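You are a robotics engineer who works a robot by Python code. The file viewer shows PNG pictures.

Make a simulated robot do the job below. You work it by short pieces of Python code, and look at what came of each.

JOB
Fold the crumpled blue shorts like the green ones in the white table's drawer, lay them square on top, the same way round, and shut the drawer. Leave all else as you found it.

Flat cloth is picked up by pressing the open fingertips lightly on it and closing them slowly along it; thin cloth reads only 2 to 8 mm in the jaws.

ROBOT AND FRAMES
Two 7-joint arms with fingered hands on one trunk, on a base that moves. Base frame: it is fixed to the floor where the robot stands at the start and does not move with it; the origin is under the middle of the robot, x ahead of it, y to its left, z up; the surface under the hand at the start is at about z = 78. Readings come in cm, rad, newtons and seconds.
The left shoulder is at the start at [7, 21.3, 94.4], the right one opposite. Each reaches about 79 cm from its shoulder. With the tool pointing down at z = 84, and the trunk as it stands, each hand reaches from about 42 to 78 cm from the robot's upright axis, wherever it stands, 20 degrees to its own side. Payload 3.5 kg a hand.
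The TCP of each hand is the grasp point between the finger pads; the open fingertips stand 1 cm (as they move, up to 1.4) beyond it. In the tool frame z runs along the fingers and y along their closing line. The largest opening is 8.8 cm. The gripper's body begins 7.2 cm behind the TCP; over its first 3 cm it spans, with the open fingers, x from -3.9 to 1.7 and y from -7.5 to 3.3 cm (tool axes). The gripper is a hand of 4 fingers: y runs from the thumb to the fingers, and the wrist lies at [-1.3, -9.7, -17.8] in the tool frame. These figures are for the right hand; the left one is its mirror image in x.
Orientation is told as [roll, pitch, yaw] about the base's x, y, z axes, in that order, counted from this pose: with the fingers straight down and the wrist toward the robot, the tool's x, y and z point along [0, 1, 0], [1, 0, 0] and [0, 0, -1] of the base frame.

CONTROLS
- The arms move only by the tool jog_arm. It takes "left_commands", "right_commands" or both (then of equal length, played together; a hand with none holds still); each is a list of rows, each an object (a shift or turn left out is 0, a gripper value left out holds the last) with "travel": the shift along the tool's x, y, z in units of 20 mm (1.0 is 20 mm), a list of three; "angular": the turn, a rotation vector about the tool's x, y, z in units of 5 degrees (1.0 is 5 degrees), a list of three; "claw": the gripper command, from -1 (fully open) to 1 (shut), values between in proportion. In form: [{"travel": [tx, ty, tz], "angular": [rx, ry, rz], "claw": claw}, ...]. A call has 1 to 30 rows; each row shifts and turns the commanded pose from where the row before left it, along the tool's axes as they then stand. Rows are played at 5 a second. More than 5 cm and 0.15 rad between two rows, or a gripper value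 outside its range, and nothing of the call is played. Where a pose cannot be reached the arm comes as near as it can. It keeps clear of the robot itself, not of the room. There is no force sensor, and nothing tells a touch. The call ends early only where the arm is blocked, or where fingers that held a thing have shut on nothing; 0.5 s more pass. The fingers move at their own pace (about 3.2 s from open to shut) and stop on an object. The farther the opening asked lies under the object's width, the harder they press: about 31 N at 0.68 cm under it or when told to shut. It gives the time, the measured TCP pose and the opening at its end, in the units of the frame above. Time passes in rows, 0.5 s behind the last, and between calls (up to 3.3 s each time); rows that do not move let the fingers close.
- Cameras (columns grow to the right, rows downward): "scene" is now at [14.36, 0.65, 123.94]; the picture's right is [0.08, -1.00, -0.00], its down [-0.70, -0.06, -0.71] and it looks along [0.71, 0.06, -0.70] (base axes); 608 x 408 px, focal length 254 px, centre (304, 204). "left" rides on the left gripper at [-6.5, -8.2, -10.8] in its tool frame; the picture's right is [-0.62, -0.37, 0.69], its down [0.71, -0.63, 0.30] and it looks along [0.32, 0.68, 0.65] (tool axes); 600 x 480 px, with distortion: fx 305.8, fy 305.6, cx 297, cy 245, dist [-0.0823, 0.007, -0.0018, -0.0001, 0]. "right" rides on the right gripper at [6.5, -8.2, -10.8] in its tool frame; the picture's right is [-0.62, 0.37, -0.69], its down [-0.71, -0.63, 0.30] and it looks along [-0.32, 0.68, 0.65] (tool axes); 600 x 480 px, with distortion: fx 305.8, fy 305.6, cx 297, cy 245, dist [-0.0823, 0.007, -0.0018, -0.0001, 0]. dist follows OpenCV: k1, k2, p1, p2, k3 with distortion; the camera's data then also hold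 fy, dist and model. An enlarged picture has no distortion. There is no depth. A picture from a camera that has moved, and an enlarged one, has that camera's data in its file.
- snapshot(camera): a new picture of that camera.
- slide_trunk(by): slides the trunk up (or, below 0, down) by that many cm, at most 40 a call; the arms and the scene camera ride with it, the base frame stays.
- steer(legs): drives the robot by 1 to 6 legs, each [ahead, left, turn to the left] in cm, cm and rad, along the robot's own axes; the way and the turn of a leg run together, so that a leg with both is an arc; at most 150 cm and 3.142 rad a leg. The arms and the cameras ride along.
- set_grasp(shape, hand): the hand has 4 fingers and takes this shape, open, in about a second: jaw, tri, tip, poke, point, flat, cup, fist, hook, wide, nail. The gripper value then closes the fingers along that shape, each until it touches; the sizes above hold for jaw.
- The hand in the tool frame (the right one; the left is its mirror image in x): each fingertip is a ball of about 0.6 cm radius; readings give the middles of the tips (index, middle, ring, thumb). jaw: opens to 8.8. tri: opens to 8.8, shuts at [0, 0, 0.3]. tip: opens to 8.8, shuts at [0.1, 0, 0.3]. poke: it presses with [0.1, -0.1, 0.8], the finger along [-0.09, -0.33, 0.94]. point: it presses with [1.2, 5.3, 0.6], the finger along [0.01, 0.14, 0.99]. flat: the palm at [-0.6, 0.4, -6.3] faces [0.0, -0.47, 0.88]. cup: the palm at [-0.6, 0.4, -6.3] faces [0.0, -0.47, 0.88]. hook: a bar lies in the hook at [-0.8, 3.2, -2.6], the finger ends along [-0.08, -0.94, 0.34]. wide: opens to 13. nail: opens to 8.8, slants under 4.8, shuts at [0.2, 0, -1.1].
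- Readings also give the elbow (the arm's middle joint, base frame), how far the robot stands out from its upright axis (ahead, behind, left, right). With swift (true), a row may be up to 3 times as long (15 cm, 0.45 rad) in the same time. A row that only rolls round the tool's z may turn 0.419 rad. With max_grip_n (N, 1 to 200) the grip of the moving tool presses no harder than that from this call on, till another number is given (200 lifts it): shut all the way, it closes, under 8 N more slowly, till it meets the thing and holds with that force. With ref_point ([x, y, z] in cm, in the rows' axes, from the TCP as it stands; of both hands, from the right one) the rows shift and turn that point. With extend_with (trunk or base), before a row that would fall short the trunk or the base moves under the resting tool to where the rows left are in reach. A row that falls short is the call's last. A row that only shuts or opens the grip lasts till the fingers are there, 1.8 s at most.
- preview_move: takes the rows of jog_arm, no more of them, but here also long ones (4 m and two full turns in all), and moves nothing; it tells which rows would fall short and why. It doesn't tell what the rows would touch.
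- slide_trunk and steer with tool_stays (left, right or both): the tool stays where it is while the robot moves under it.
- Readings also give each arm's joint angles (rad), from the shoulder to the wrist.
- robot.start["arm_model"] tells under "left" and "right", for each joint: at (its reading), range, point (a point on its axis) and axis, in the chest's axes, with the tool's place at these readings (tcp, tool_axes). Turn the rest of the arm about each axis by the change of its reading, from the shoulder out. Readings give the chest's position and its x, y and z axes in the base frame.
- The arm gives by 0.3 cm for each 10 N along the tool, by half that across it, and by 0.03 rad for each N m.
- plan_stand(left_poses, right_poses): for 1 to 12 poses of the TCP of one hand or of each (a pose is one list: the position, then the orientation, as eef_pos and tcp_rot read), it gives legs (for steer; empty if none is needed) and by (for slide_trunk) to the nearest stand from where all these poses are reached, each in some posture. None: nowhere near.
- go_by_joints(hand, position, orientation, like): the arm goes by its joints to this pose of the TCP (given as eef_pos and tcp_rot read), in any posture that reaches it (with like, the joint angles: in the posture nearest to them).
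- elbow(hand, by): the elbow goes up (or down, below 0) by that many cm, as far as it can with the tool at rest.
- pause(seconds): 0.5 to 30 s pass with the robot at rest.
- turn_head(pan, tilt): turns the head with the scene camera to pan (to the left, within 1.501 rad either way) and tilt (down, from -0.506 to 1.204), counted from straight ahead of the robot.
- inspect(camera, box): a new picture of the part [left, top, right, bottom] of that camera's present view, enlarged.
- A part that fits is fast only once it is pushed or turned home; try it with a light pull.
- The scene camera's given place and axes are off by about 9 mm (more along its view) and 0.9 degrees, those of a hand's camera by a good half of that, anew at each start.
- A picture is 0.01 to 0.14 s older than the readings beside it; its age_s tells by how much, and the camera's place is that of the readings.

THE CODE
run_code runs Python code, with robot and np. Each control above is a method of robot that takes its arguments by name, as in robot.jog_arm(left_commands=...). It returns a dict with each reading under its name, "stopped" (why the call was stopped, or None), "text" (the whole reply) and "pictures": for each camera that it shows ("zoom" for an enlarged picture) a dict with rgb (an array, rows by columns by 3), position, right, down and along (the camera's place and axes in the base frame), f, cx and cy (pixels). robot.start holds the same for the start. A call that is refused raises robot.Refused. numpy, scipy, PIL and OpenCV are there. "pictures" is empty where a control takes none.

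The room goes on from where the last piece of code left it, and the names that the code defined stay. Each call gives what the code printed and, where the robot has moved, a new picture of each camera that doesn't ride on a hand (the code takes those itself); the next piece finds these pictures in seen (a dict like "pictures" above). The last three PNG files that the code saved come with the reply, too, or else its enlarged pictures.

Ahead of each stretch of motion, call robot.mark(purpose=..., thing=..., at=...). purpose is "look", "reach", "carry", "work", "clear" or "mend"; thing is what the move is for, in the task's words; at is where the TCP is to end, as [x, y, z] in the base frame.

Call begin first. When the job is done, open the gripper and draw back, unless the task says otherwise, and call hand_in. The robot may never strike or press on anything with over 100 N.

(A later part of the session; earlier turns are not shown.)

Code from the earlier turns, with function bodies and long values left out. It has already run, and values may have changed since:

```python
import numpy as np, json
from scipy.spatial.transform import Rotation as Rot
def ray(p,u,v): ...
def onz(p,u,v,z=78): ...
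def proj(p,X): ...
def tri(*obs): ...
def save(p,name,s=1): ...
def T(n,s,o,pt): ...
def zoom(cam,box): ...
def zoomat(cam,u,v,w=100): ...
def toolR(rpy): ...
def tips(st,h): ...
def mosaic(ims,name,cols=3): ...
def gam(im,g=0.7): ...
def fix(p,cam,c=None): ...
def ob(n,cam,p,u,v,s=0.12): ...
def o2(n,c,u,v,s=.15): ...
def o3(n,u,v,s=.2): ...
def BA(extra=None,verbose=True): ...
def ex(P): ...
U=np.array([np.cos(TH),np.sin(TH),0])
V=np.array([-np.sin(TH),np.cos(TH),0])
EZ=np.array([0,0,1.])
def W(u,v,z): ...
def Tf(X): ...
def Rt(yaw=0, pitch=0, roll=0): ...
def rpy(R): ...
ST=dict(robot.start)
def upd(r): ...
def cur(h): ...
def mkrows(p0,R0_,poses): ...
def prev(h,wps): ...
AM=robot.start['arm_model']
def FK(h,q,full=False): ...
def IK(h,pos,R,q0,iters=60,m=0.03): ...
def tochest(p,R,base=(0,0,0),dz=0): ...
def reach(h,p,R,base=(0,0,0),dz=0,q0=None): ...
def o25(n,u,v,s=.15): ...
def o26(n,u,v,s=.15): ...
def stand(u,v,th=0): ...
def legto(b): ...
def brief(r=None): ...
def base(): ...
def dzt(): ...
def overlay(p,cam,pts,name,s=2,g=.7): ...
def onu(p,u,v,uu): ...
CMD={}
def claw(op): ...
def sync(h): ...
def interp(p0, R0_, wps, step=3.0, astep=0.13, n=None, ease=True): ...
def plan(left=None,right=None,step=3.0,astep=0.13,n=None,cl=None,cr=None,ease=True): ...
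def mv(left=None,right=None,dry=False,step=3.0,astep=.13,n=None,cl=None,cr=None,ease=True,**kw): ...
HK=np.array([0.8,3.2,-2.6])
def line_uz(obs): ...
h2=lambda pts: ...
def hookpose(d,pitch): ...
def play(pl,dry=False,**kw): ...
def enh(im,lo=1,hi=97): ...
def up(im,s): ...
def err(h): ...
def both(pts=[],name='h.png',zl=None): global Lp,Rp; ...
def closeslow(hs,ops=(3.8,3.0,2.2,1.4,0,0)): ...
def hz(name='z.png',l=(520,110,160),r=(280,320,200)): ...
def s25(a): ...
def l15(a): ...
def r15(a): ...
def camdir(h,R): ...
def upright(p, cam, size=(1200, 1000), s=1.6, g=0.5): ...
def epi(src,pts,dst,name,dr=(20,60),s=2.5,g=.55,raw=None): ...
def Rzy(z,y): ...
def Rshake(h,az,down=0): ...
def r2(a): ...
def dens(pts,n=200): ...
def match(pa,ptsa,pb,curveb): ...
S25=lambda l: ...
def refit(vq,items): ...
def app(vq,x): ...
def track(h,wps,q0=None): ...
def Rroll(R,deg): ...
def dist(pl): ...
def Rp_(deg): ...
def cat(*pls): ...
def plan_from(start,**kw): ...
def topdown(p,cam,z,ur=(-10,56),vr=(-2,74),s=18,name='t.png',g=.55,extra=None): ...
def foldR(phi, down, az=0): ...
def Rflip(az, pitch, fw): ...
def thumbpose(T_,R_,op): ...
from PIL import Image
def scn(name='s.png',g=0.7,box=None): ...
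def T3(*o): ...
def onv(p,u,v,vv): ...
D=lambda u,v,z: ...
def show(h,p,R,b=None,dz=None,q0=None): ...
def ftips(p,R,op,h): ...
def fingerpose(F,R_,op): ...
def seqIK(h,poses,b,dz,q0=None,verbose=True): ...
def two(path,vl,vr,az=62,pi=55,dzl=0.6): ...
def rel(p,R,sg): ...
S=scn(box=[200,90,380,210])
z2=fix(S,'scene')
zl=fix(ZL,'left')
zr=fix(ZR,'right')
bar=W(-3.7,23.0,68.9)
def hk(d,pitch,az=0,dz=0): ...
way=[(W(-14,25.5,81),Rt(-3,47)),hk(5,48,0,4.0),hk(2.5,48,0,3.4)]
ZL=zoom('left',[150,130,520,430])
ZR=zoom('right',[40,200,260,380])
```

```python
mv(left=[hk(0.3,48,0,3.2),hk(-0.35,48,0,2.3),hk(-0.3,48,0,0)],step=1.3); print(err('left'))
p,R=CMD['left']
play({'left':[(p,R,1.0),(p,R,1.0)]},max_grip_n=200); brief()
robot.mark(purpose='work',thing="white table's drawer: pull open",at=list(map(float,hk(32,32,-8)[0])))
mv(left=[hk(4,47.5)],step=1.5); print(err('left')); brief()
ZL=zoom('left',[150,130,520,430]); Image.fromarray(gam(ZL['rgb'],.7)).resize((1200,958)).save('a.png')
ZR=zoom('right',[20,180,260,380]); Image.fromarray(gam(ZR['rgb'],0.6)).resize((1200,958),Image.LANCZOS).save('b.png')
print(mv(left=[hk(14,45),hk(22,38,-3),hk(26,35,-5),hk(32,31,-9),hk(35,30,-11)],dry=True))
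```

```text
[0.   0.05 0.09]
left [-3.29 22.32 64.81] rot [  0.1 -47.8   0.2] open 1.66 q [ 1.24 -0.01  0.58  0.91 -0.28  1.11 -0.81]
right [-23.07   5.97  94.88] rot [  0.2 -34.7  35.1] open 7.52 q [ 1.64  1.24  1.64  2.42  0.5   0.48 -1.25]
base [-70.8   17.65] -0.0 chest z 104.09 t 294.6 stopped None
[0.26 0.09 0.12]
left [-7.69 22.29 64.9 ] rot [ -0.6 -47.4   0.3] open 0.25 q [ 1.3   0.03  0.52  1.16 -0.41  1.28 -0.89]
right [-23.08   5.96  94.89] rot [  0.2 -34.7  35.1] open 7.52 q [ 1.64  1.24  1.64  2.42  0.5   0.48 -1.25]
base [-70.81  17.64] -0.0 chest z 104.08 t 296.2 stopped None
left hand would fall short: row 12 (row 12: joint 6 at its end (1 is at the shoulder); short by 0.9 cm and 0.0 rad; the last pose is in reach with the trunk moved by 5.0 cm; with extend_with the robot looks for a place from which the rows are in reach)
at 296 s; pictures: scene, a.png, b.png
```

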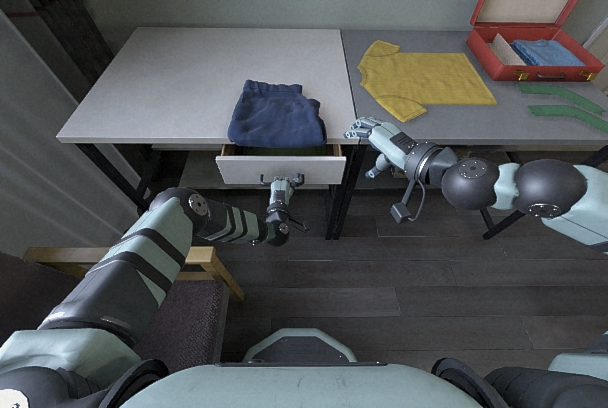

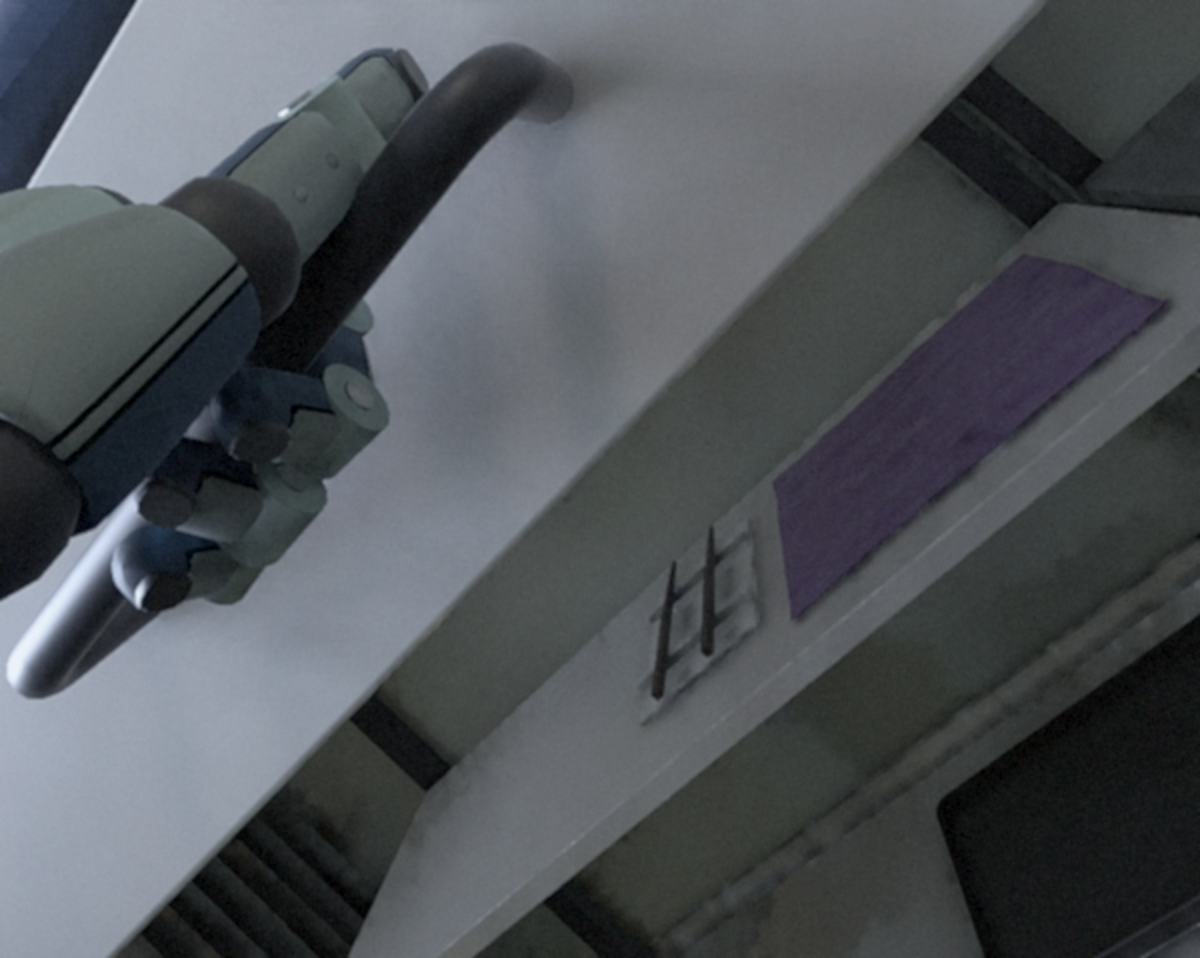

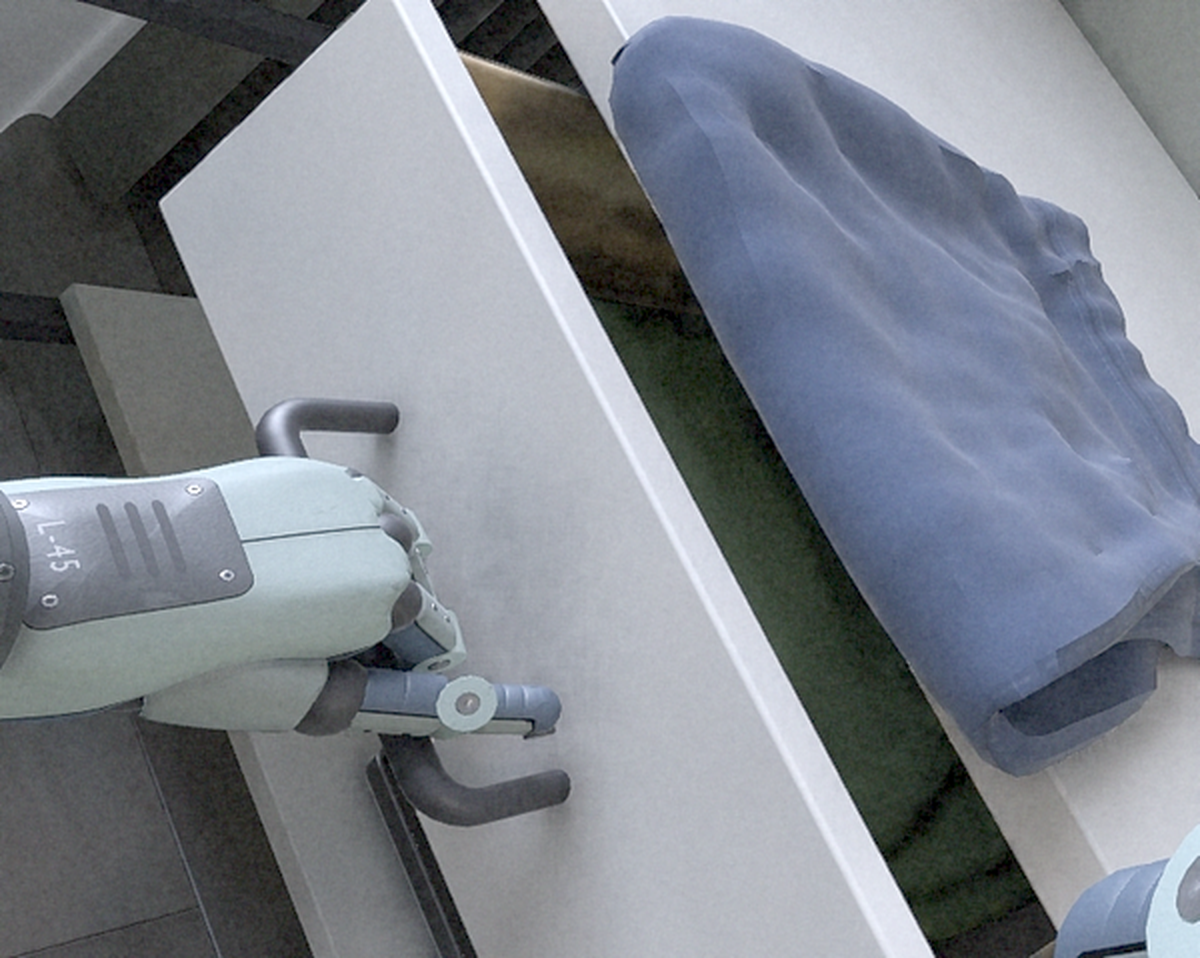

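```python
zr=fix(ZR,'right')
pr=Tf(onv(zr,565/2,787/2,16.6)); pl0=Tf(onv(zr,392/2,417/2,29.7)); print(pr,pl0)
X0=-(pr[0]+pl0[0])/2; print('open',X0)
p,R=CMD['left']
HK2=R.T@(W(-X0-3.1,23,68.9)-p); print(HK2)
def hk2(X,pitch,az=0,dz=0):
    R=Rt(az,pitch); return W(-X-3.1,23,68.9+dz)-R@HK2,R
way=[hk2(16,45),hk2(24,39,-1),hk2(29,35,-3)]
print(mv(left=way+[hk2(33,32,-5),hk2(36,30,-7)],dry=True))
mv(left=way,step=2.5); print(err('left')); brief()
S=scn(box=[170,90,410,260])
```

```text
[-5.33 16.6  67.19] [-5.8 29.7 67.6]
open 5.564969145268742
[ 0.8   2.55 -3.31]
left hand would fall short: row 12 (row 12: joint 6 at its end (1 is at the shoulder); short by 1.8 cm and 0.017 rad; the last pose is in reach with the trunk moved by 5.0 cm; with extend_with the robot looks for a place from which the rows are in reach)
[ 0.27 -0.2  -0.37]
left [-32.06  22.01  64.36] rot [ -0.4 -35.1  -2.9] open 0.0 q [ 1.42 -0.2   0.23  2.   -0.54  1.92 -0.72]
right [-23.08   5.94  94.87] rot [  0.3 -34.7  35.1] open 7.52 q [ 1.65  1.24  1.64  2.42  0.51  0.48 -1.25]
base [-70.81  17.64] -0.0 chest z 104.03 t 298.9 stopped None
at 299 s; pictures: scene, s.png
```

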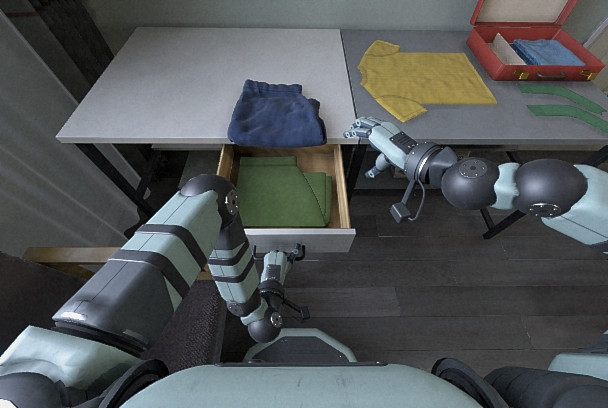

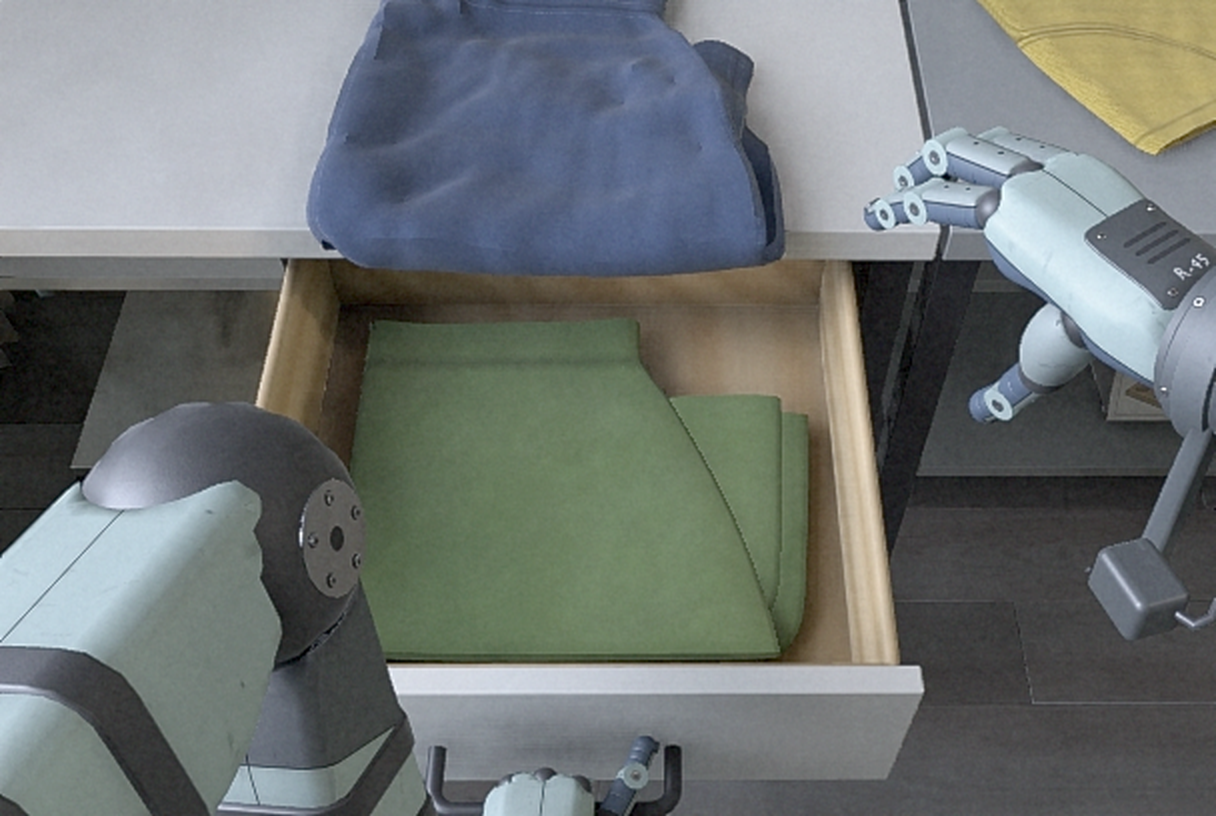

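```python
s_=fix(S,'scene')
print('back wall foot',Tf(onz(s_,580/2,305/2,64.5)),'front top',Tf(onz(s_,650/2,667/2,75)),Tf(onz(s_,650/2,693/2,75)))
for nm,px,z in[('wb L',(372,322),66.5),('wb R',(636,320),66.5),('fold R',(780,655),67),('fold L',(400,655),67),('hem',(778,397),65.8),('hem2',(808,415),65.2)]: print(nm,Tf(onz(s_,px[0]/2,px[1]/2,z)).round(1))
keepL=CMD['left']
r=upd(robot.slide_trunk(by=6,tool_stays='left')); print(r['stopped']); sync('right'); brief(); print(err('left'))
print(mv(left=[hk2(33,33,-4),hk2(36,31,-5)],dry=True))
```

```text
back wall foot [ 6.25 23.26 64.5 ] front top [-29.14  17.82  75.  ] [-30.62  17.82  75.  ]
wb L [ 2.6 37.8 66.5]
wb R [ 2.9 19.  66.5]
fold R [-24.3  10.2  67. ]
fold L [-24.3  32.6  67. ]
hem [-3.6  9.2 65.8]
hem2 [-4.7  7.1 65.2]
None
left [-32.07  22.04  64.35] rot [ -0.6 -35.1  -2.9] open 0.0 q [ 1.23 -0.19  0.19  1.76 -0.49  1.84 -0.68]
right [-23.05   5.95 100.85] rot [  0.3 -34.7  34.9] open 7.52 q [ 1.63  1.24  1.65  2.42  0.5   0.49 -1.26]
base [-70.81  17.64] -0.0 chest z 110.17 t 300.4 stopped None
[ 0.26 -0.17 -0.38]
every row is in reach
at 300 s; pictures: scene
```

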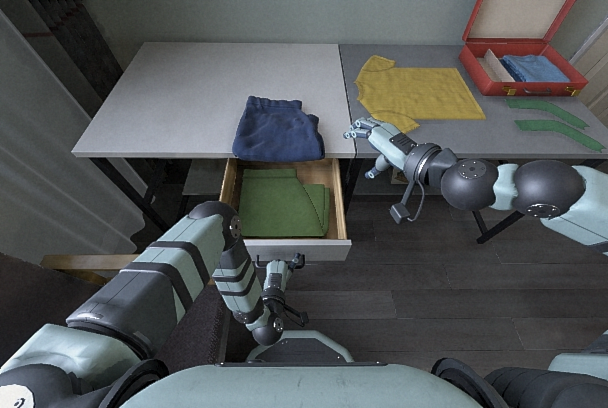

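```python
for X,pt in[(30.2,34.5),(31.3,34),(32.3,33.5),(33.2,33)]:
    mv(left=[hk2(X,pt,-3)],n=2,ease=False); e=err('left'); print(X,e,ST['left_gripper opening'] if 'left_gripper opening' in ST else '')
    if e[0]>0.6: break
brief()
S=scn(box=[170,100,410,280])
s_=fix(S,'scene')
```

```text
30.2 [ 0.27 -0.17 -0.41] 
31.3 [ 0.26 -0.18 -0.41] 
32.3 [ 0.28 -0.16 -0.45] 
33.2 [ 0.37 -0.16 -0.49] 
left [-36.31  22.05  64.25] rot [ -0.9 -32.8  -2.7] open 0.0 q [ 1.2  -0.21  0.21  1.84 -0.41  1.93 -0.61]
right [-23.01   5.94 100.8 ] rot [  0.3 -34.7  34.9] open 7.52 q [ 1.63  1.24  1.65  2.42  0.51  0.49 -1.25]
base [-70.8   17.65] -0.0 chest z 110.04 t 303.7 stopped None
at 304 s; pictures: scene, s.png
```

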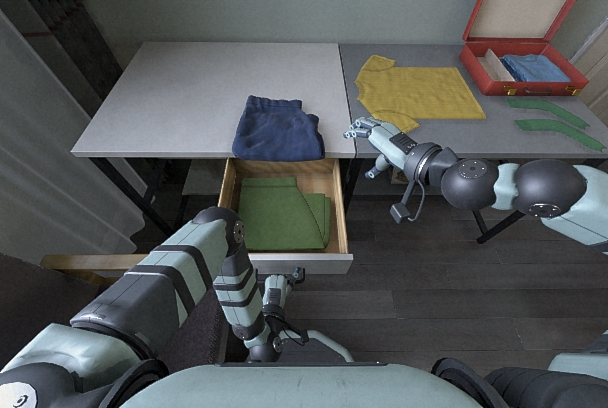

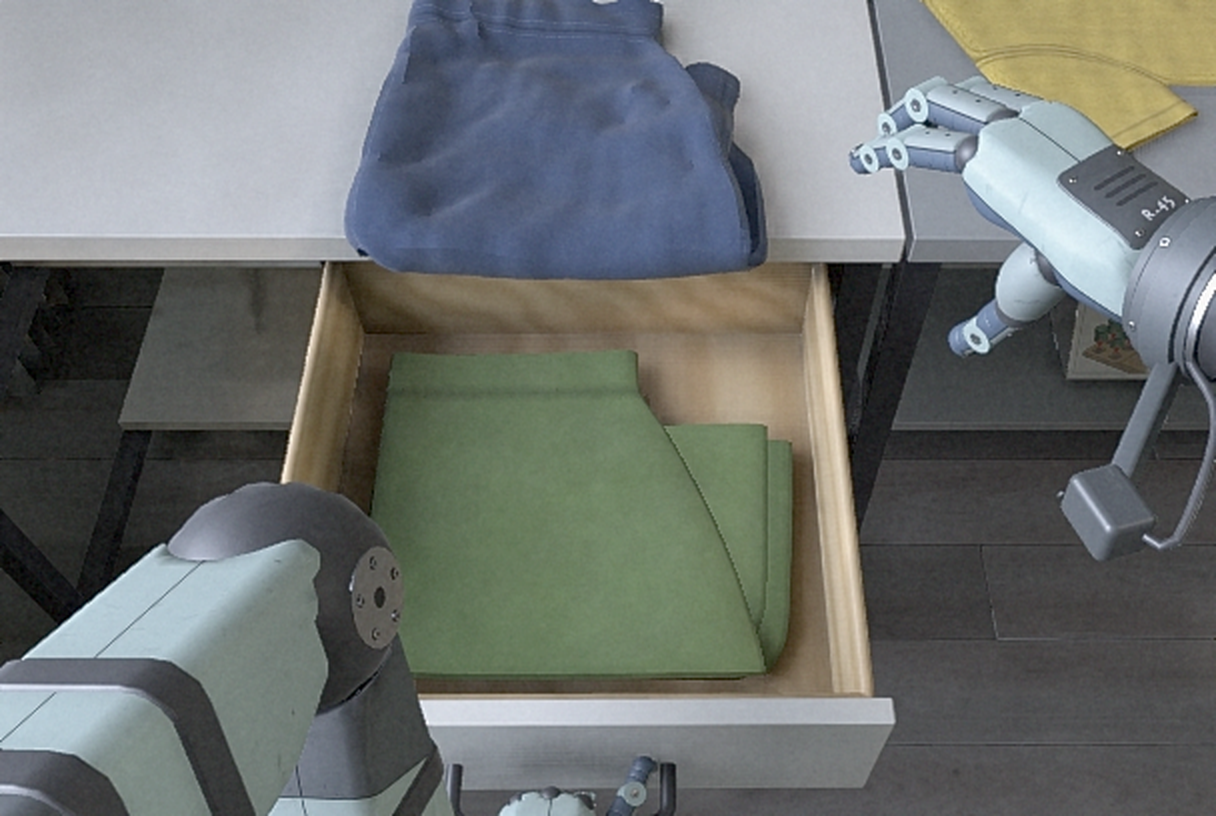

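```python
print('back wall foot',Tf(onz(s_,580/2,333/2,64.5)),'front top',Tf(onz(s_,650/2,699/2,75)),Tf(onz(s_,650/2,723/2,75)))
p,R=CMD['left']
robot.mark(purpose='clear',thing="white table's drawer",at=list(map(float,W(-38,25,80))))
seq=[(p+D(0.1,0,0),R,0.3),(p+D(-0.2,0,0),R,-0.3),(p+D(-0.5,0,0),R,-1.0),(p+D(-0.7,0,0),R,-1.0),(p+D(-0.7,0,0),R,-1.0)]
play({'left':seq}); brief(); print(Tf(tips(ST,'left')),err('left'))
ZL=zoom('left',[150,130,520,430]); Image.fromarray(gam(ZL['rgb'],.7)).resize((1200,958)).save('a.png')
S=scn(box=[220,220,380,320])
```

```text
back wall foot [ 2.11 23.54 64.5 ] front top [-33.26  17.69  75.  ] [-34.69  17.69  75.  ]
left [-37.68  22.24  64.66] rot [  0.  -33.2  -3. ] open 3.99 q [ 1.18 -0.22  0.21  1.87 -0.4   1.98 -0.61]
right [-23.19   5.98 100.91] rot [  0.2 -34.8  35.1] open 7.52 q [ 1.63  1.24  1.65  2.41  0.51  0.48 -1.25]
base [-70.8   17.65] -0.0 chest z 110.07 t 305.8 stopped None
[[-36.12  21.53  67.35]
 [-34.41  22.82  67.61]
 [-36.17  24.54  67.19]
 [-36.45  18.02  69.78]] [-0.31  0.02 -0.08]
at 306 s; pictures: scene, a.png, s.png
```

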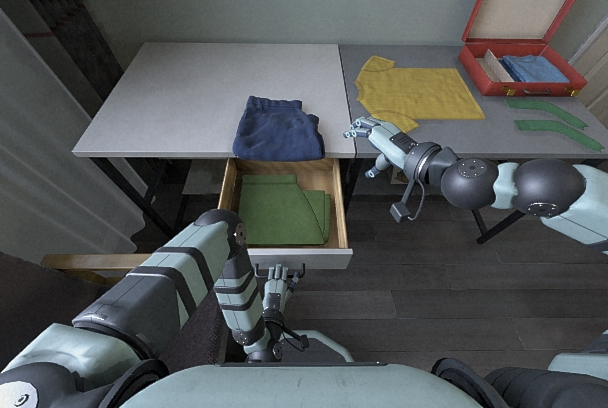

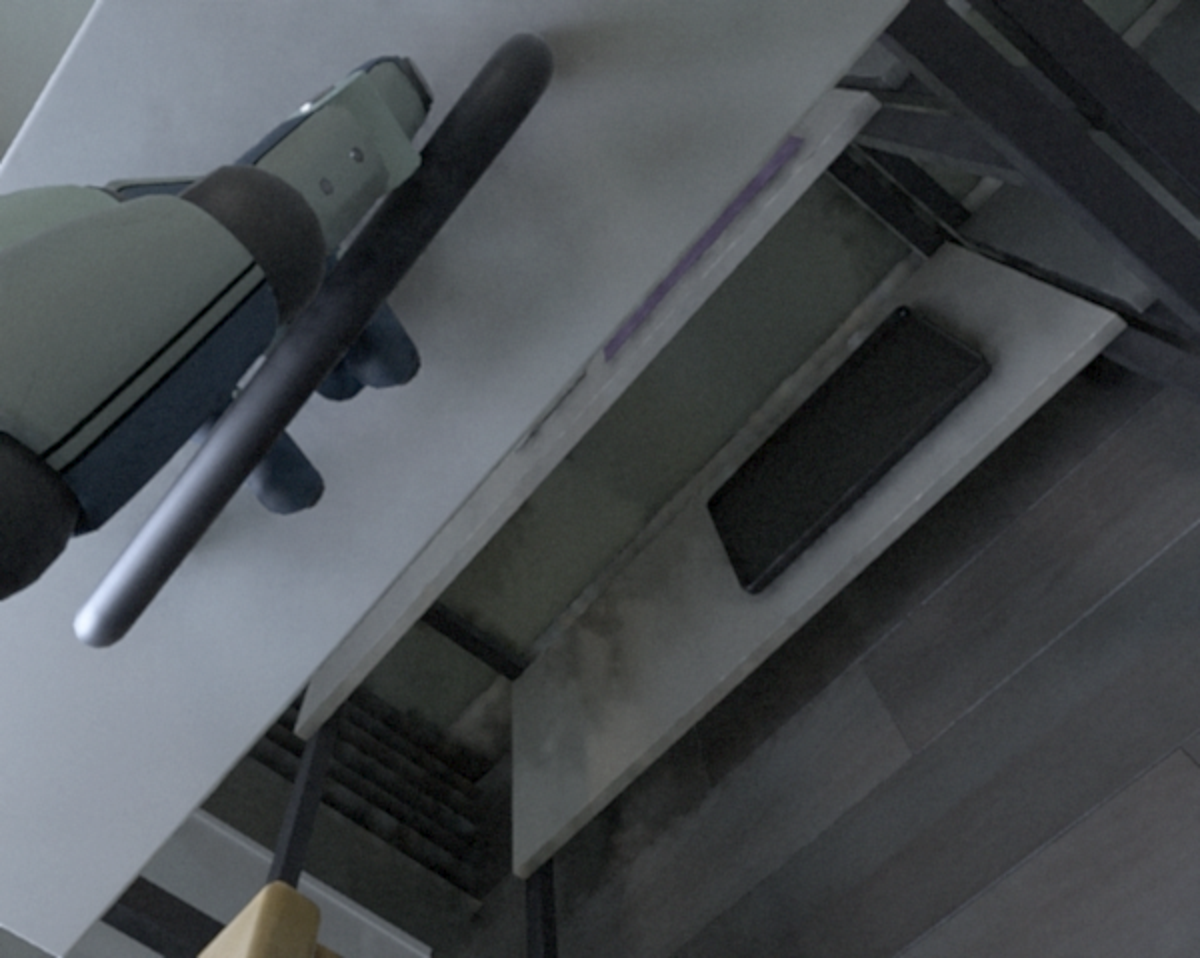

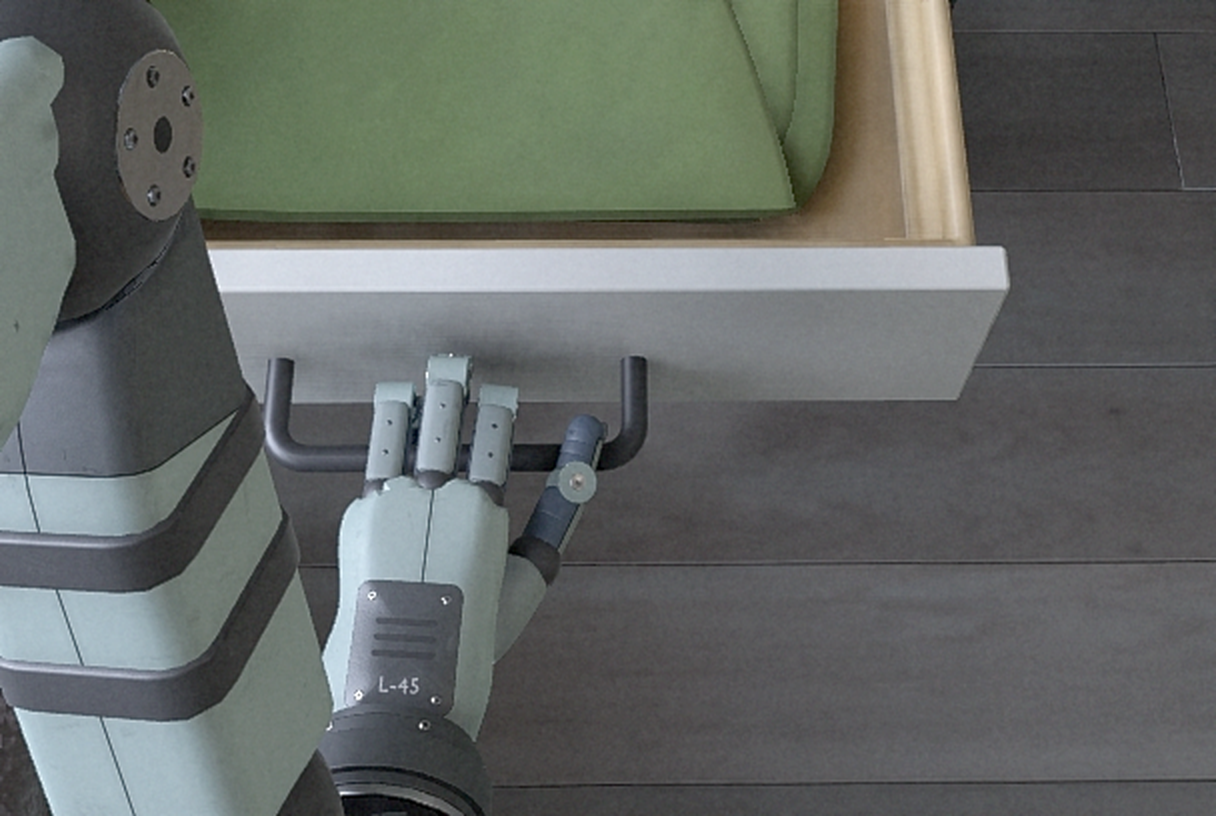

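```python
s_=fix(S,'scene')
print('front top',Tf(onz(s_,650/2,249/2,75)),Tf(onz(s_,650/2,290/2,75)),'bar',Tf(onz(s_,330/2,458/2,68.3)))
p,R=CMD['left']
F=p+R@np.array([0.8,2.3,-1.2]); print(Tf(F))
def aboutF(dF,R_): return (F+dF-R_@np.array([0.8,2.3,-1.2]),R_)
way=[aboutF(D(0.5,0,1.8),Rt(-5,31)),aboutF(D(0.5,0,4.0),Rt(-9,29)),aboutF(D(0,1.5,9),Rt(-20,28)),(W(-33,29,81),Rt(-30,32)),(W(-20,34,85),Rt(-35,42))]
print(mv(left=way,dry=True))
```

```text
front top [-32.06  16.11  75.  ] [-33.54  16.12  75.  ] bar [-37.22  27.48  68.3 ]
[-36.06  22.95  66.99]
every row is in reach
at 306 s; pictures: scene
```

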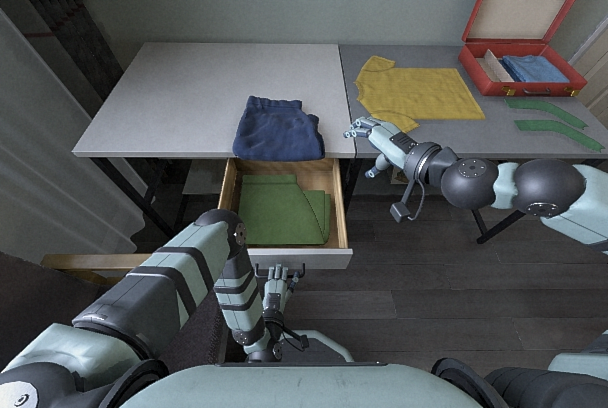

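```python
way=[aboutF(D(-0.2,0,2.0),Rt(-5,32)),aboutF(D(-0.4,0.2,4.2),Rt(-10,31)),aboutF(D(-1.2,1.8,9.5),Rt(-22,29)),(W(-34,29,81),Rt(-31,32)),(W(-22,34,85),Rt(-35,42))]
t=mv(left=way,dry=True); print(t)
if 'every row' in t:
    mv(left=way[:2],step=1.6); print(err('left'))
    robot.mark(purpose='reach',thing='folded blue shorts',at=list(map(float,W(-1,32,80))))
    mv(left=way[2:]+[(W(-14,35,83),Rt(-35,50))],right=[(W(-18,10,90),Rt(35,44)),(W(-14,13,82.5),Rt(35,50))],step=3.5)
    r=upd(robot.set_grasp(shape='jaw',hand='left')); sync('left'); brief()
    both(); S=scn(box=[170,100,410,280])
```

```text
every row is in reach
[-0.06  0.01 -0.07]
left [-14.08  35.01  82.98] rot [ -0.1 -50.  -35.1] open 8.08 q [ 1.58 -0.32 -0.47  1.69  0.98  1.93  1.44]
right [-14.12  13.09  82.6 ] rot [ -0.2 -50.2  35.1] open 7.52 q [ 0.97  0.76  1.44  1.77 -0.59  0.28 -2.11]
base [-70.81  17.64] -0.0 chest z 109.96 t 311.7 stopped None
at 312 s; pictures: scene, h.png, s.png
```

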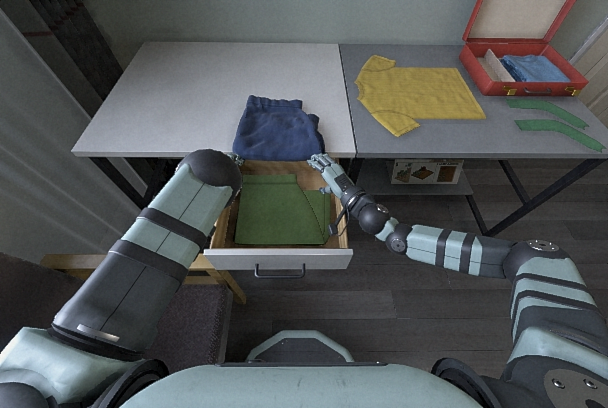

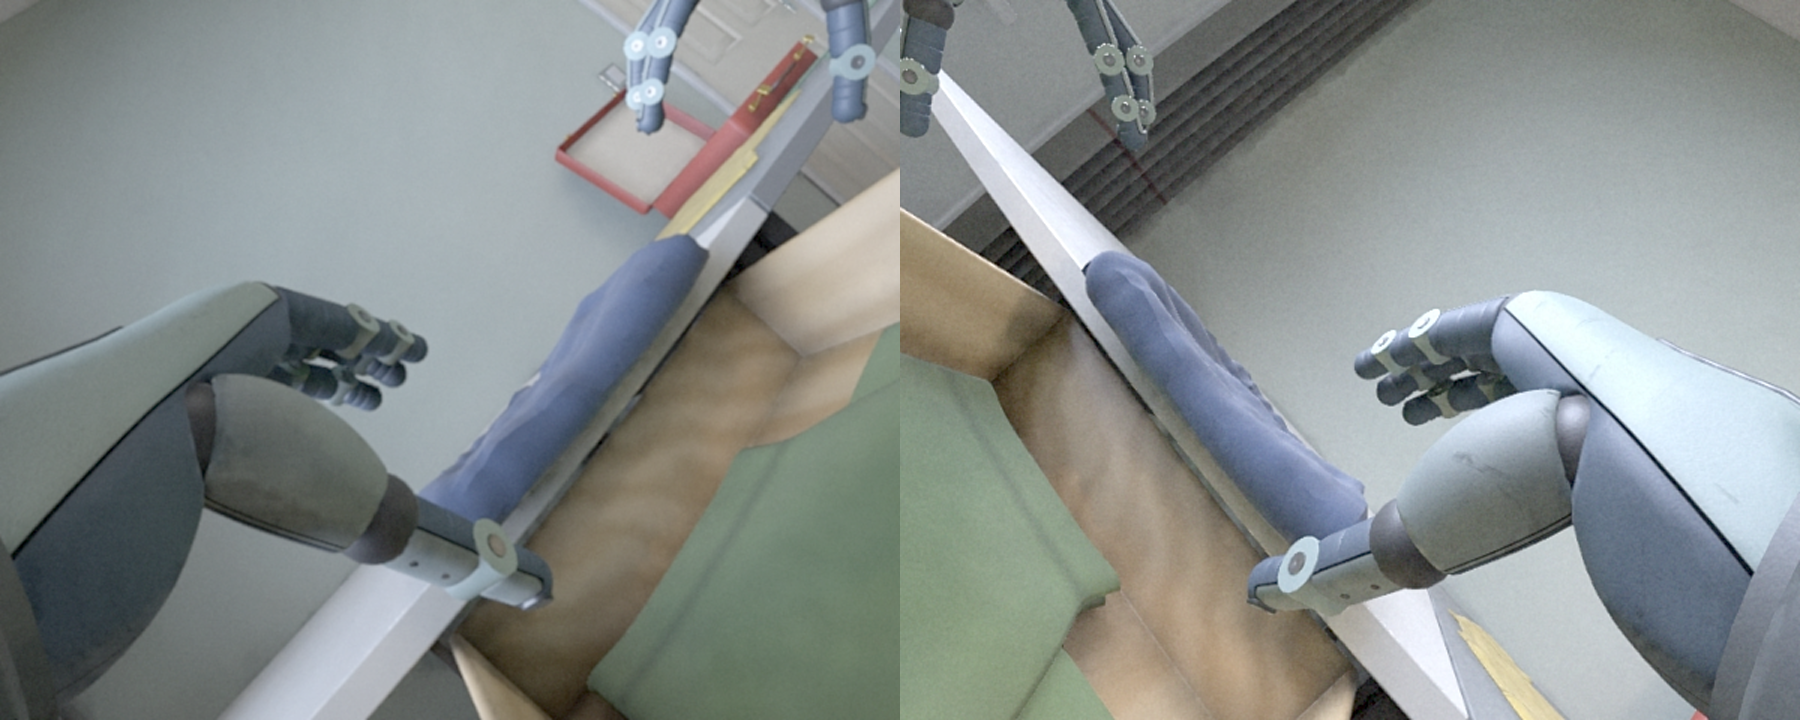

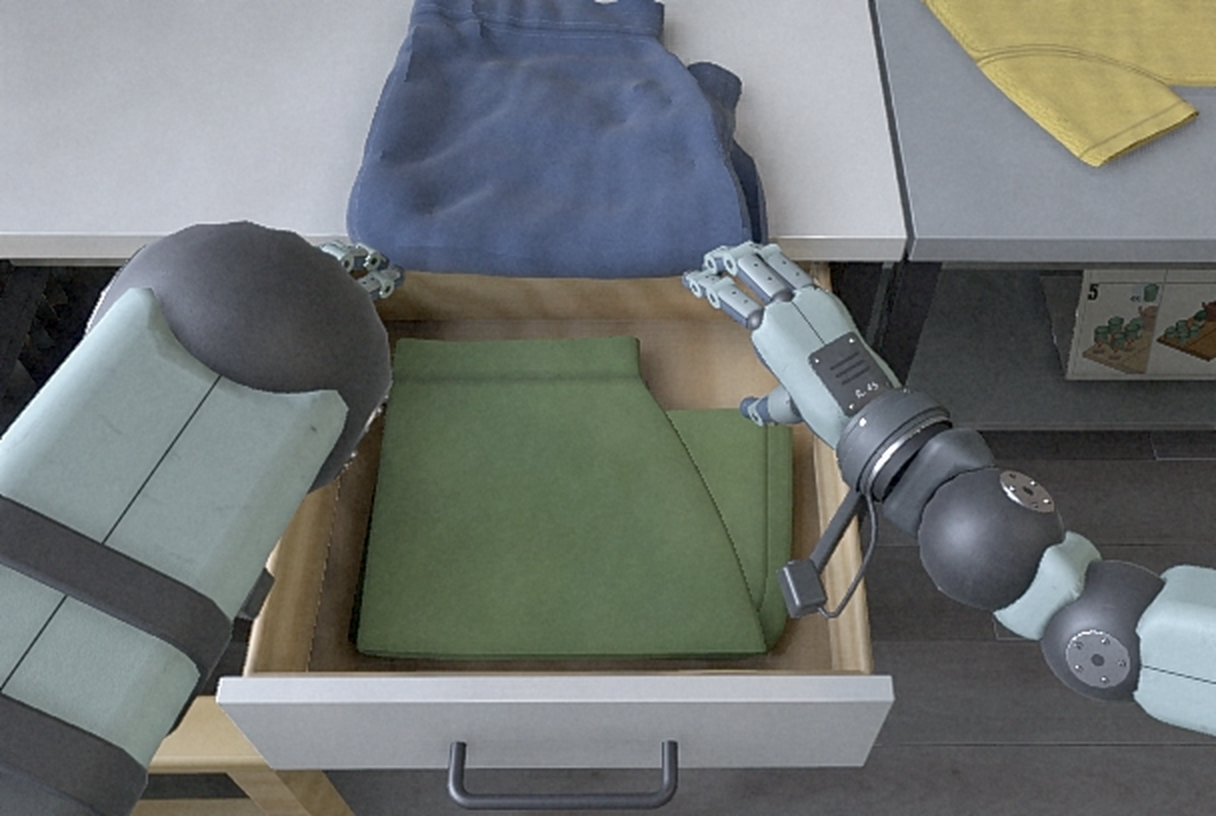

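```python
s_=fix(S,'scene')
GREEN={}
for nm,px,z in[('wb L',(398,340),66.5),('wb R',(636,337),66.5),('fold R',(766,651),67),('fold L',(358,651),67),('hem',(770,425),65.8),('hem2',(792,428),65.2),('front in',(560,675),75),('side L',(262,600),74),('side R',(858,600),74)]:
    GREEN[nm]=Tf(onz(s_,px[0]/2,px[1]/2,z)).round(1); print(nm,GREEN[nm])
SGreen=S
print({k:Tf(np.array(v)) for k,v in ST.items() if 'elbow' in k})
gL=[(W(-5,33,80.5),Rt(-35,52)),(W(-0.8,32.3,81.5),Rt(-35,52)),(W(-12,32.3,82),Rt(-35,40)),(W(-23,31.5,73.5),Rt(-35,20))]
gR=[(W(-5,15,80),Rt(35,52)),(W(-0.8,15.7,81),Rt(35,52)),(W(-12,15.7,81.5),Rt(35,40)),(W(-23,14.9,73),Rt(35,20))]
print(mv(left=gL,right=gR,dry=True))
seqIK('left',gL,base(),dzt());seqIK('right',gR,base(),dzt())
seqIK('left',[CMD['left']]+gL,base(),dzt(),[1.3,0.9,1.0,1.8,-0.7,0.3,-1.9]);
print(robot.preview_move.__doc__)
```

```text
wb L [-0.4 37.7 66.5]
wb R [-0.  19.1 66.5]
fold R [-26.9  10.2  67. ]
fold L [-26.9  36.9  67. ]
hem [-7.9  8.9 65.8]
hem2 [-7.8  7.1 65.2]
front in [-32.  23.  75.]
side L [-26.7  41.3  74. ]
side R [-26.7   5.2  74. ]
{'left_elbow': array([-35.34,  31.05, 107.79]), 'right_elbow': array([-44.6 , -21.81,  96.4 ])}
left hand would fall short: row 9, 10, 11, 12, 13, 14, 15 (row 9: the arm would meet the robot's body; short by 0.9 cm and 0.017 rad; another posture of the arm reaches the last pose; with extend_with the robot looks for a place from which the rows are in reach)
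left [-5. 33. 80.] [ 1.15 -0.37 -1.07  1.07  1.    1.39  1.83] 0.0
left [-1. 32. 82.] [ 1.11 -0.33 -1.29  0.88  0.77  1.2   1.75] 0.0
left [-12.  32.  82.] [ 1.44 -0.37 -0.6   1.5   1.44  1.82  1.97] 1.9
left [-23.  31.  74.] [ 1.46 -0.37 -0.31  1.88  1.44  1.87  1.6 ] 3.6
right [-5. 15. 80.] [ 0.99  0.47  1.49  1.19 -0.52  0.05 -1.91] 0.0
right [-1. 16. 81.] [ 1.04  0.34  1.53  0.95 -0.45 -0.05 -1.84] 0.0
right [-12.  16.  82.] [ 1.1   0.66  1.45  1.68 -0.31  0.41 -1.92] 0.0
right [-23.  15.  73.] [ 1.04  0.71  1.37  1.91 -0.08  0.69 -1.85] 0.0
left [-14.  35.  83.] [ 1.29  0.99  0.99  1.7  -0.76  0.06 -1.81] 0.0
left [-5. 33. 80.] [ 1.19  0.67  1.09  1.16 -0.76 -0.05 -1.59] 0.0
left [-1. 32. 82.] [ 1.18  0.55  1.14  0.92 -0.69 -0.14 -1.49] 0.0
left [-12.  32.  82.] [ 1.44  0.89  0.94  1.69 -0.52  0.19 -1.7 ] 0.0
left [-23.  31.  74.] [ 1.45  0.93  0.83  1.97 -0.3   0.45 -1.73] 0.0
None
at 312 s; pictures: scene
```

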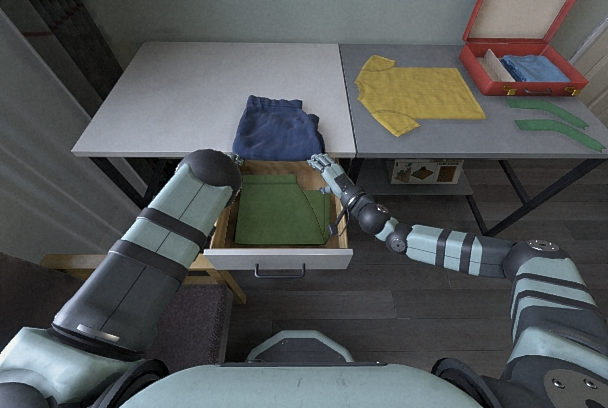

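```python
def toT(x):
    b=base();Rb_=Rot.from_euler('z',b[2]).as_matrix()
    return Tf(Rb_@np.array(x)+[b[0],b[1],94.37+dzt()])
def nulltrack(h,q,sgn,N=60,st=0.12):
    p0,R0=FK(h,q); q=np.array(q,float); prev=None; out=[]
    for k in range(N):
        p,Ro,pts,axs=FK(h,q,True)
        J=np.vstack([np.cross(axs,p-pts).T,20*axs.T]); nv=np.linalg.svd(J)[2][-1]
        if prev is None: nv*=np.sign(nv[2])*sgn
        elif nv@prev<0: nv=-nv
        prev=nv; q=q+st*nv
        for _ in range(4):
            p,Ro,pts,axs=FK(h,q,True); J=np.vstack([np.cross(axs,p-pts).T,20*axs.T])
            q=q+np.linalg.pinv(J)@np.r_[p0-p,20*Rot.from_matrix(R0@Ro.T).as_rotvec()]
        out.append((q.copy(),toT(pts[3]),toT(pts[4])))
    return out
qL=np.array(ST['left_joint angles'])
for q,e,w in nulltrack('left',qL,1,48)[::3]: print(q.round(2),e.round(0),w.round(0))
qg,_=reach('left',W(-8,34,82),Rt(-35,52),base(),dzt(),[1.3,0.9,1.0,1.8,-0.7,0.3,-1.9])
print('joint line')
for t in np.linspace(0,1,9):
    q=qL+(qg-qL)*t; p,R,pts,_=FK('left',q,True)
    print(toT(p).round(0),'cam',toT(p+R@[-6.5,-8.2,-10.8]).round(0),'wr',toT(pts[5]).round(0),toT(pts[4]).round(0))
```

```text
[ 1.59 -0.28 -0.43  1.67  1.08  1.94  1.49] [-35.  32. 108.] [-32.  41.  88.]
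[ 1.59 -0.18 -0.29  1.62  1.34  2.02  1.62] [-35.  35. 108.] [-31.  41.  87.]
[ 1.59 -0.06 -0.14  1.55  1.59  2.13  1.73] [-34.  38. 108.] [-30.  40.  86.]
[1.59 0.08 0.04 1.48 1.81 2.28 1.78] [-35.  41. 108.] [-29.  41.  86.]
[1.56 0.21 0.25 1.42 1.99 2.45 1.79] [-35.  45. 107.] [-28.  41.  86.]
[1.51 0.34 0.47 1.36 2.15 2.63 1.75] [-36.  48. 106.] [-27.  41.  86.]
[1.43 0.45 0.7  1.3  2.3  2.8  1.68] [-37.  50. 104.] [-26.  42.  87.]
[1.34 0.52 0.95 1.25 2.43 2.96 1.6 ] [-38.  52. 102.] [-25.  42.  87.]
[1.22 0.57 1.2  1.2  2.56 3.1  1.49] [-40.  53. 100.] [-24.  43.  87.]
[1.1  0.59 1.45 1.15 2.7  3.21 1.36] [-41.  53.  98.] [-24.  44.  87.]
[0.98 0.59 1.71 1.11 2.84 3.31 1.22] [-42.  53.  96.] [-24.  44.  87.]
[0.87 0.56 1.95 1.08 2.99 3.37 1.05] [-43.  52.  94.] [-23.  45.  86.]
[0.77 0.51 2.19 1.07 3.15 3.39 0.87] [-44.  51.  92.] [-24.  45.  86.]
[0.68 0.44 2.42 1.09 3.32 3.36 0.69] [-45.  50.  90.] [-24.  44.  86.]
[0.61 0.35 2.65 1.12 3.48 3.28 0.51] [-46.  48.  88.] [-24.  44.  86.]
[0.56 0.25 2.88 1.17 3.64 3.17 0.35] [-46.  46.  87.] [-24.  44.  87.]
joint line
[-14.  35.  83.] cam [-29.  38.  84.] wr [-30.  48.  87.] [-32.  41.  88.]
[-14.  40.  77.] cam [-29.  38.  78.] wr [-33.  47.  81.] [-33.  40.  85.]
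[-16.  44.  70.] cam [-29.  37.  73.] wr [-35.  44.  77.] [-34.  40.  83.]
[-19.  43.  63.] cam [-30.  35.  69.] wr [-36.  41.  74.] [-35.  40.  81.]
[-22.  39.  58.] cam [-30.  31.  68.] wr [-35.  39.  74.] [-34.  40.  81.]
[-21.  34.  59.] cam [-30.  29.  70.] wr [-33.  37.  75.] [-33.  41.  81.]
[-18.  30.  63.] cam [-28.  28.  74.] wr [-29.  38.  77.] [-32.  43.  82.]
[-12.  30.  71.] cam [-26.  31.  78.] wr [-26.  41.  81.] [-31.  46.  83.]
[-8. 34. 82.] cam [-23.  36.  82.] wr [-24.  46.  85.] [-30.  51.  85.]
at 312 s; pictures: none, as the robot has not moved
```

```python
rg=np.array(AM['left']['range'])
for pos,az,pt in[((-10,35,85),-35,30),((-10,35,85),-35,15),((-10,35,85),-20,15),((-10,35,85),-35,0),((-8,35,86),-50,20),((-5,34,86),-35,25)]:
    q=qL.copy()
    for p,R in interp(*CMD['left'],[(W(*pos),Rt(az,pt))],3,.1,None,False): q,e=reach('left',p,R,base(),dzt(),q)
    o=nulltrack('left',q,1,40)
    Q=np.array([x[0] for x in o]); k=np.argmax([x[1][1] for x in o])
    print(pos,az,pt,'start',q.round(2),round(e,1),'max|q5|,|q6|',np.abs(Q[:k+1,4]).max().round(2),np.abs(Q[:k+1,5]).max().round(2),'end',Q[k].round(2),o[k][1].round(0),'top z',max(x[1][2] for x in o).round(1),'start elbow',o[0][1].round(0))
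```

```text
(-10, 35, 85) -35 30 start [ 0.86 -0.37 -1.93  1.43  1.44  1.33  2.97] 0.9 max|q5|,|q6| 1.41 1.37 end [ 0.9  -0.4  -1.86  1.44  1.41  1.37  2.9 ] [-41.  30.  93.] top z 107.3 start elbow [-41.  30.  93.]
(-10, 35, 85) -35 15 start [ 0.86 -0.37 -2.14  1.46  1.22  1.56  2.97] 0.1 max|q5|,|q6| 1.14 1.57 end [ 0.86 -0.39 -2.14  1.48  1.14  1.57  2.89] [-42.  30.  93.] top z 106.6 start elbow [-42.  30.  93.]
(-10, 35, 85) -20 15 start [ 0.61 -0.35 -2.54  1.68  0.73  1.4   2.97] 0.5 max|q5|,|q6| 0.65 1.41 end [ 0.61 -0.37 -2.54  1.69  0.65  1.41  2.89] [-46.  30.  88.] top z 115.2 start elbow [-46.  30.  88.]
(-10, 35, 85) -35 0 start [ 0.84 -0.27 -2.47  1.37  0.91  1.69  2.97] 0.0 max|q5|,|q6| 1.66 1.69 end [ 1.55  0.71 -4.74  1.38  0.89  0.04  4.76] [-40.  56. 109.] top z 112.2 start elbow [-41.  33.  93.]
(-8, 35, 86) -50 20 start [ 1.09 -0.28 -1.82  1.13  1.28  1.7   2.7 ] 0.0 max|q5|,|q6| 1.6 1.71 end [ 1.47 -0.24 -1.65  0.96 -1.58  1.11 -0.03] [-35.  35. 107.] top z 107.2 start elbow [-38.  33.  97.]
(-5, 34, 86) -35 25 start [ 0.86 -0.31 -2.21  1.31  0.97  1.3   2.78] 0.0 max|q5|,|q6| 1.16 1.43 end [ 1.85 -0.18 -0.71  1.28 -1.06  0.59 -0.21] [-35.  36. 116.] top z 116.0 start elbow [-41.  31.  93.]
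at 312 s; pictures: none, as the robot has not moved
```

```python
def sweep(q0,q1):
    P=[];
    for t in np.linspace(0,1,15):
        q=q0+(q1-q0)*t; p,R,pts,_=FK('left',q,True)
        P.append([toT(p),toT(p+R@[-6.5,-8.2,-10.8]),toT(pts[5]),toT(pts[4])])
    return np.array(P)
def ikfix(h,p,R,q0,q3):
    # IK that keeps joint 3 near q3
    q=np.array(q0,float)
    for k in range(6):
        q[2]=q3; q,e=reach(h,p,R,base(),dzt(),q)
    return q,e
res=[]
for pos in[(-14,37,92),(-10,38,94),(-14,40,96),(-6,38,94)]:
  for az in(-35,-15,0):
    for pt in(35,20,5,-10):
        q=qL.copy(); em=0
        for p,R in interp(*CMD['left'],[(W(*pos),Rt(az,pt))],3,.1,None,False):
            q,e=ikfix('left',p,R,q,-0.45); em=max(em,e)
        q1,e1=reach('left',W(-9,35,90),Rt(-35,40),base(),dzt(),[1.5,1.0,0.9,1.7,-0.55,0.1,-1.6])
        P=sweep(q,q1)
        res.append((P[:,0,2].min(),pos,az,pt,q.round(2),round(em,1),P[:,1,2].min().round(0),P[:,0,1].min().round(0),P[:,0,1].max().round(0)))
for r_ in sorted(res,key=lambda x:-x[0])[:14]: print(round(r_[0],1),*r_[1:])
```

```text
81.6 (-14, 37, 92) 0 20 [ 2.42 -0.37 -0.28  2.06 -0.28  0.61  0.24] 7.2 92.0 23.0 37.0
81.5 (-14, 40, 96) 0 35 [ 2.41 -0.37 -0.41  2.18 -0.41  0.96  0.15] 3.4 91.0 24.0 40.0
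81.0 (-10, 38, 94) 0 20 [ 2.38 -0.37 -0.38  1.89 -0.35  0.48  0.27] 9.1 91.0 24.0 38.0
80.1 (-14, 37, 92) 0 35 [ 2.34 -0.35 -0.17  2.15  0.01  1.03  0.4 ] 2.1 90.0 24.0 37.0
79.9 (-10, 38, 94) 0 35 [ 2.32 -0.37 -0.3   2.01 -0.15  0.9   0.35] 3.6 89.0 25.0 38.0
79.4 (-6, 38, 94) 0 20 [ 2.28 -0.37 -0.44  1.7  -0.35  0.39  0.34] 10.8 90.0 26.0 38.0
78.6 (-6, 38, 94) 0 35 [ 2.25 -0.37 -0.35  1.83 -0.14  0.79  0.39] 5.0 88.0 27.0 38.0
71.1 (-14, 37, 92) 0 5 [ 2.02 -0.37 -0.03  2.3   1.44  1.37  1.74] 12.9 82.0 29.0 42.0
70.3 (-14, 40, 96) 0 20 [ 2.03 -0.37 -0.25  2.26  1.44  1.53  1.89] 9.0 81.0 31.0 47.0
69.1 (-14, 37, 92) -15 35 [ 1.9  -0.37 -0.3   2.06  1.44  1.67  1.84] 3.4 79.0 32.0 47.0
68.7 (-14, 40, 96) -15 35 [ 1.91 -0.37 -0.51  2.05  1.44  1.81  2.04] 3.4 78.0 33.0 52.0
67.5 (-14, 37, 92) -15 20 [ 1.81 -0.37 -0.53  2.02  1.44  1.89  2.06] 7.7 77.0 34.0 52.0
67.1 (-10, 38, 94) -15 35 [ 1.79 -0.37 -0.53  1.87  1.44  1.73  2.05] 5.2 76.0 34.0 53.0
66.9 (-14, 37, 92) -35 35 [ 1.74 -0.37 -0.63  1.81  1.44  1.98  2.07] 1.9 75.0 34.0 54.0
at 312 s; pictures: none, as the robot has not moved
```

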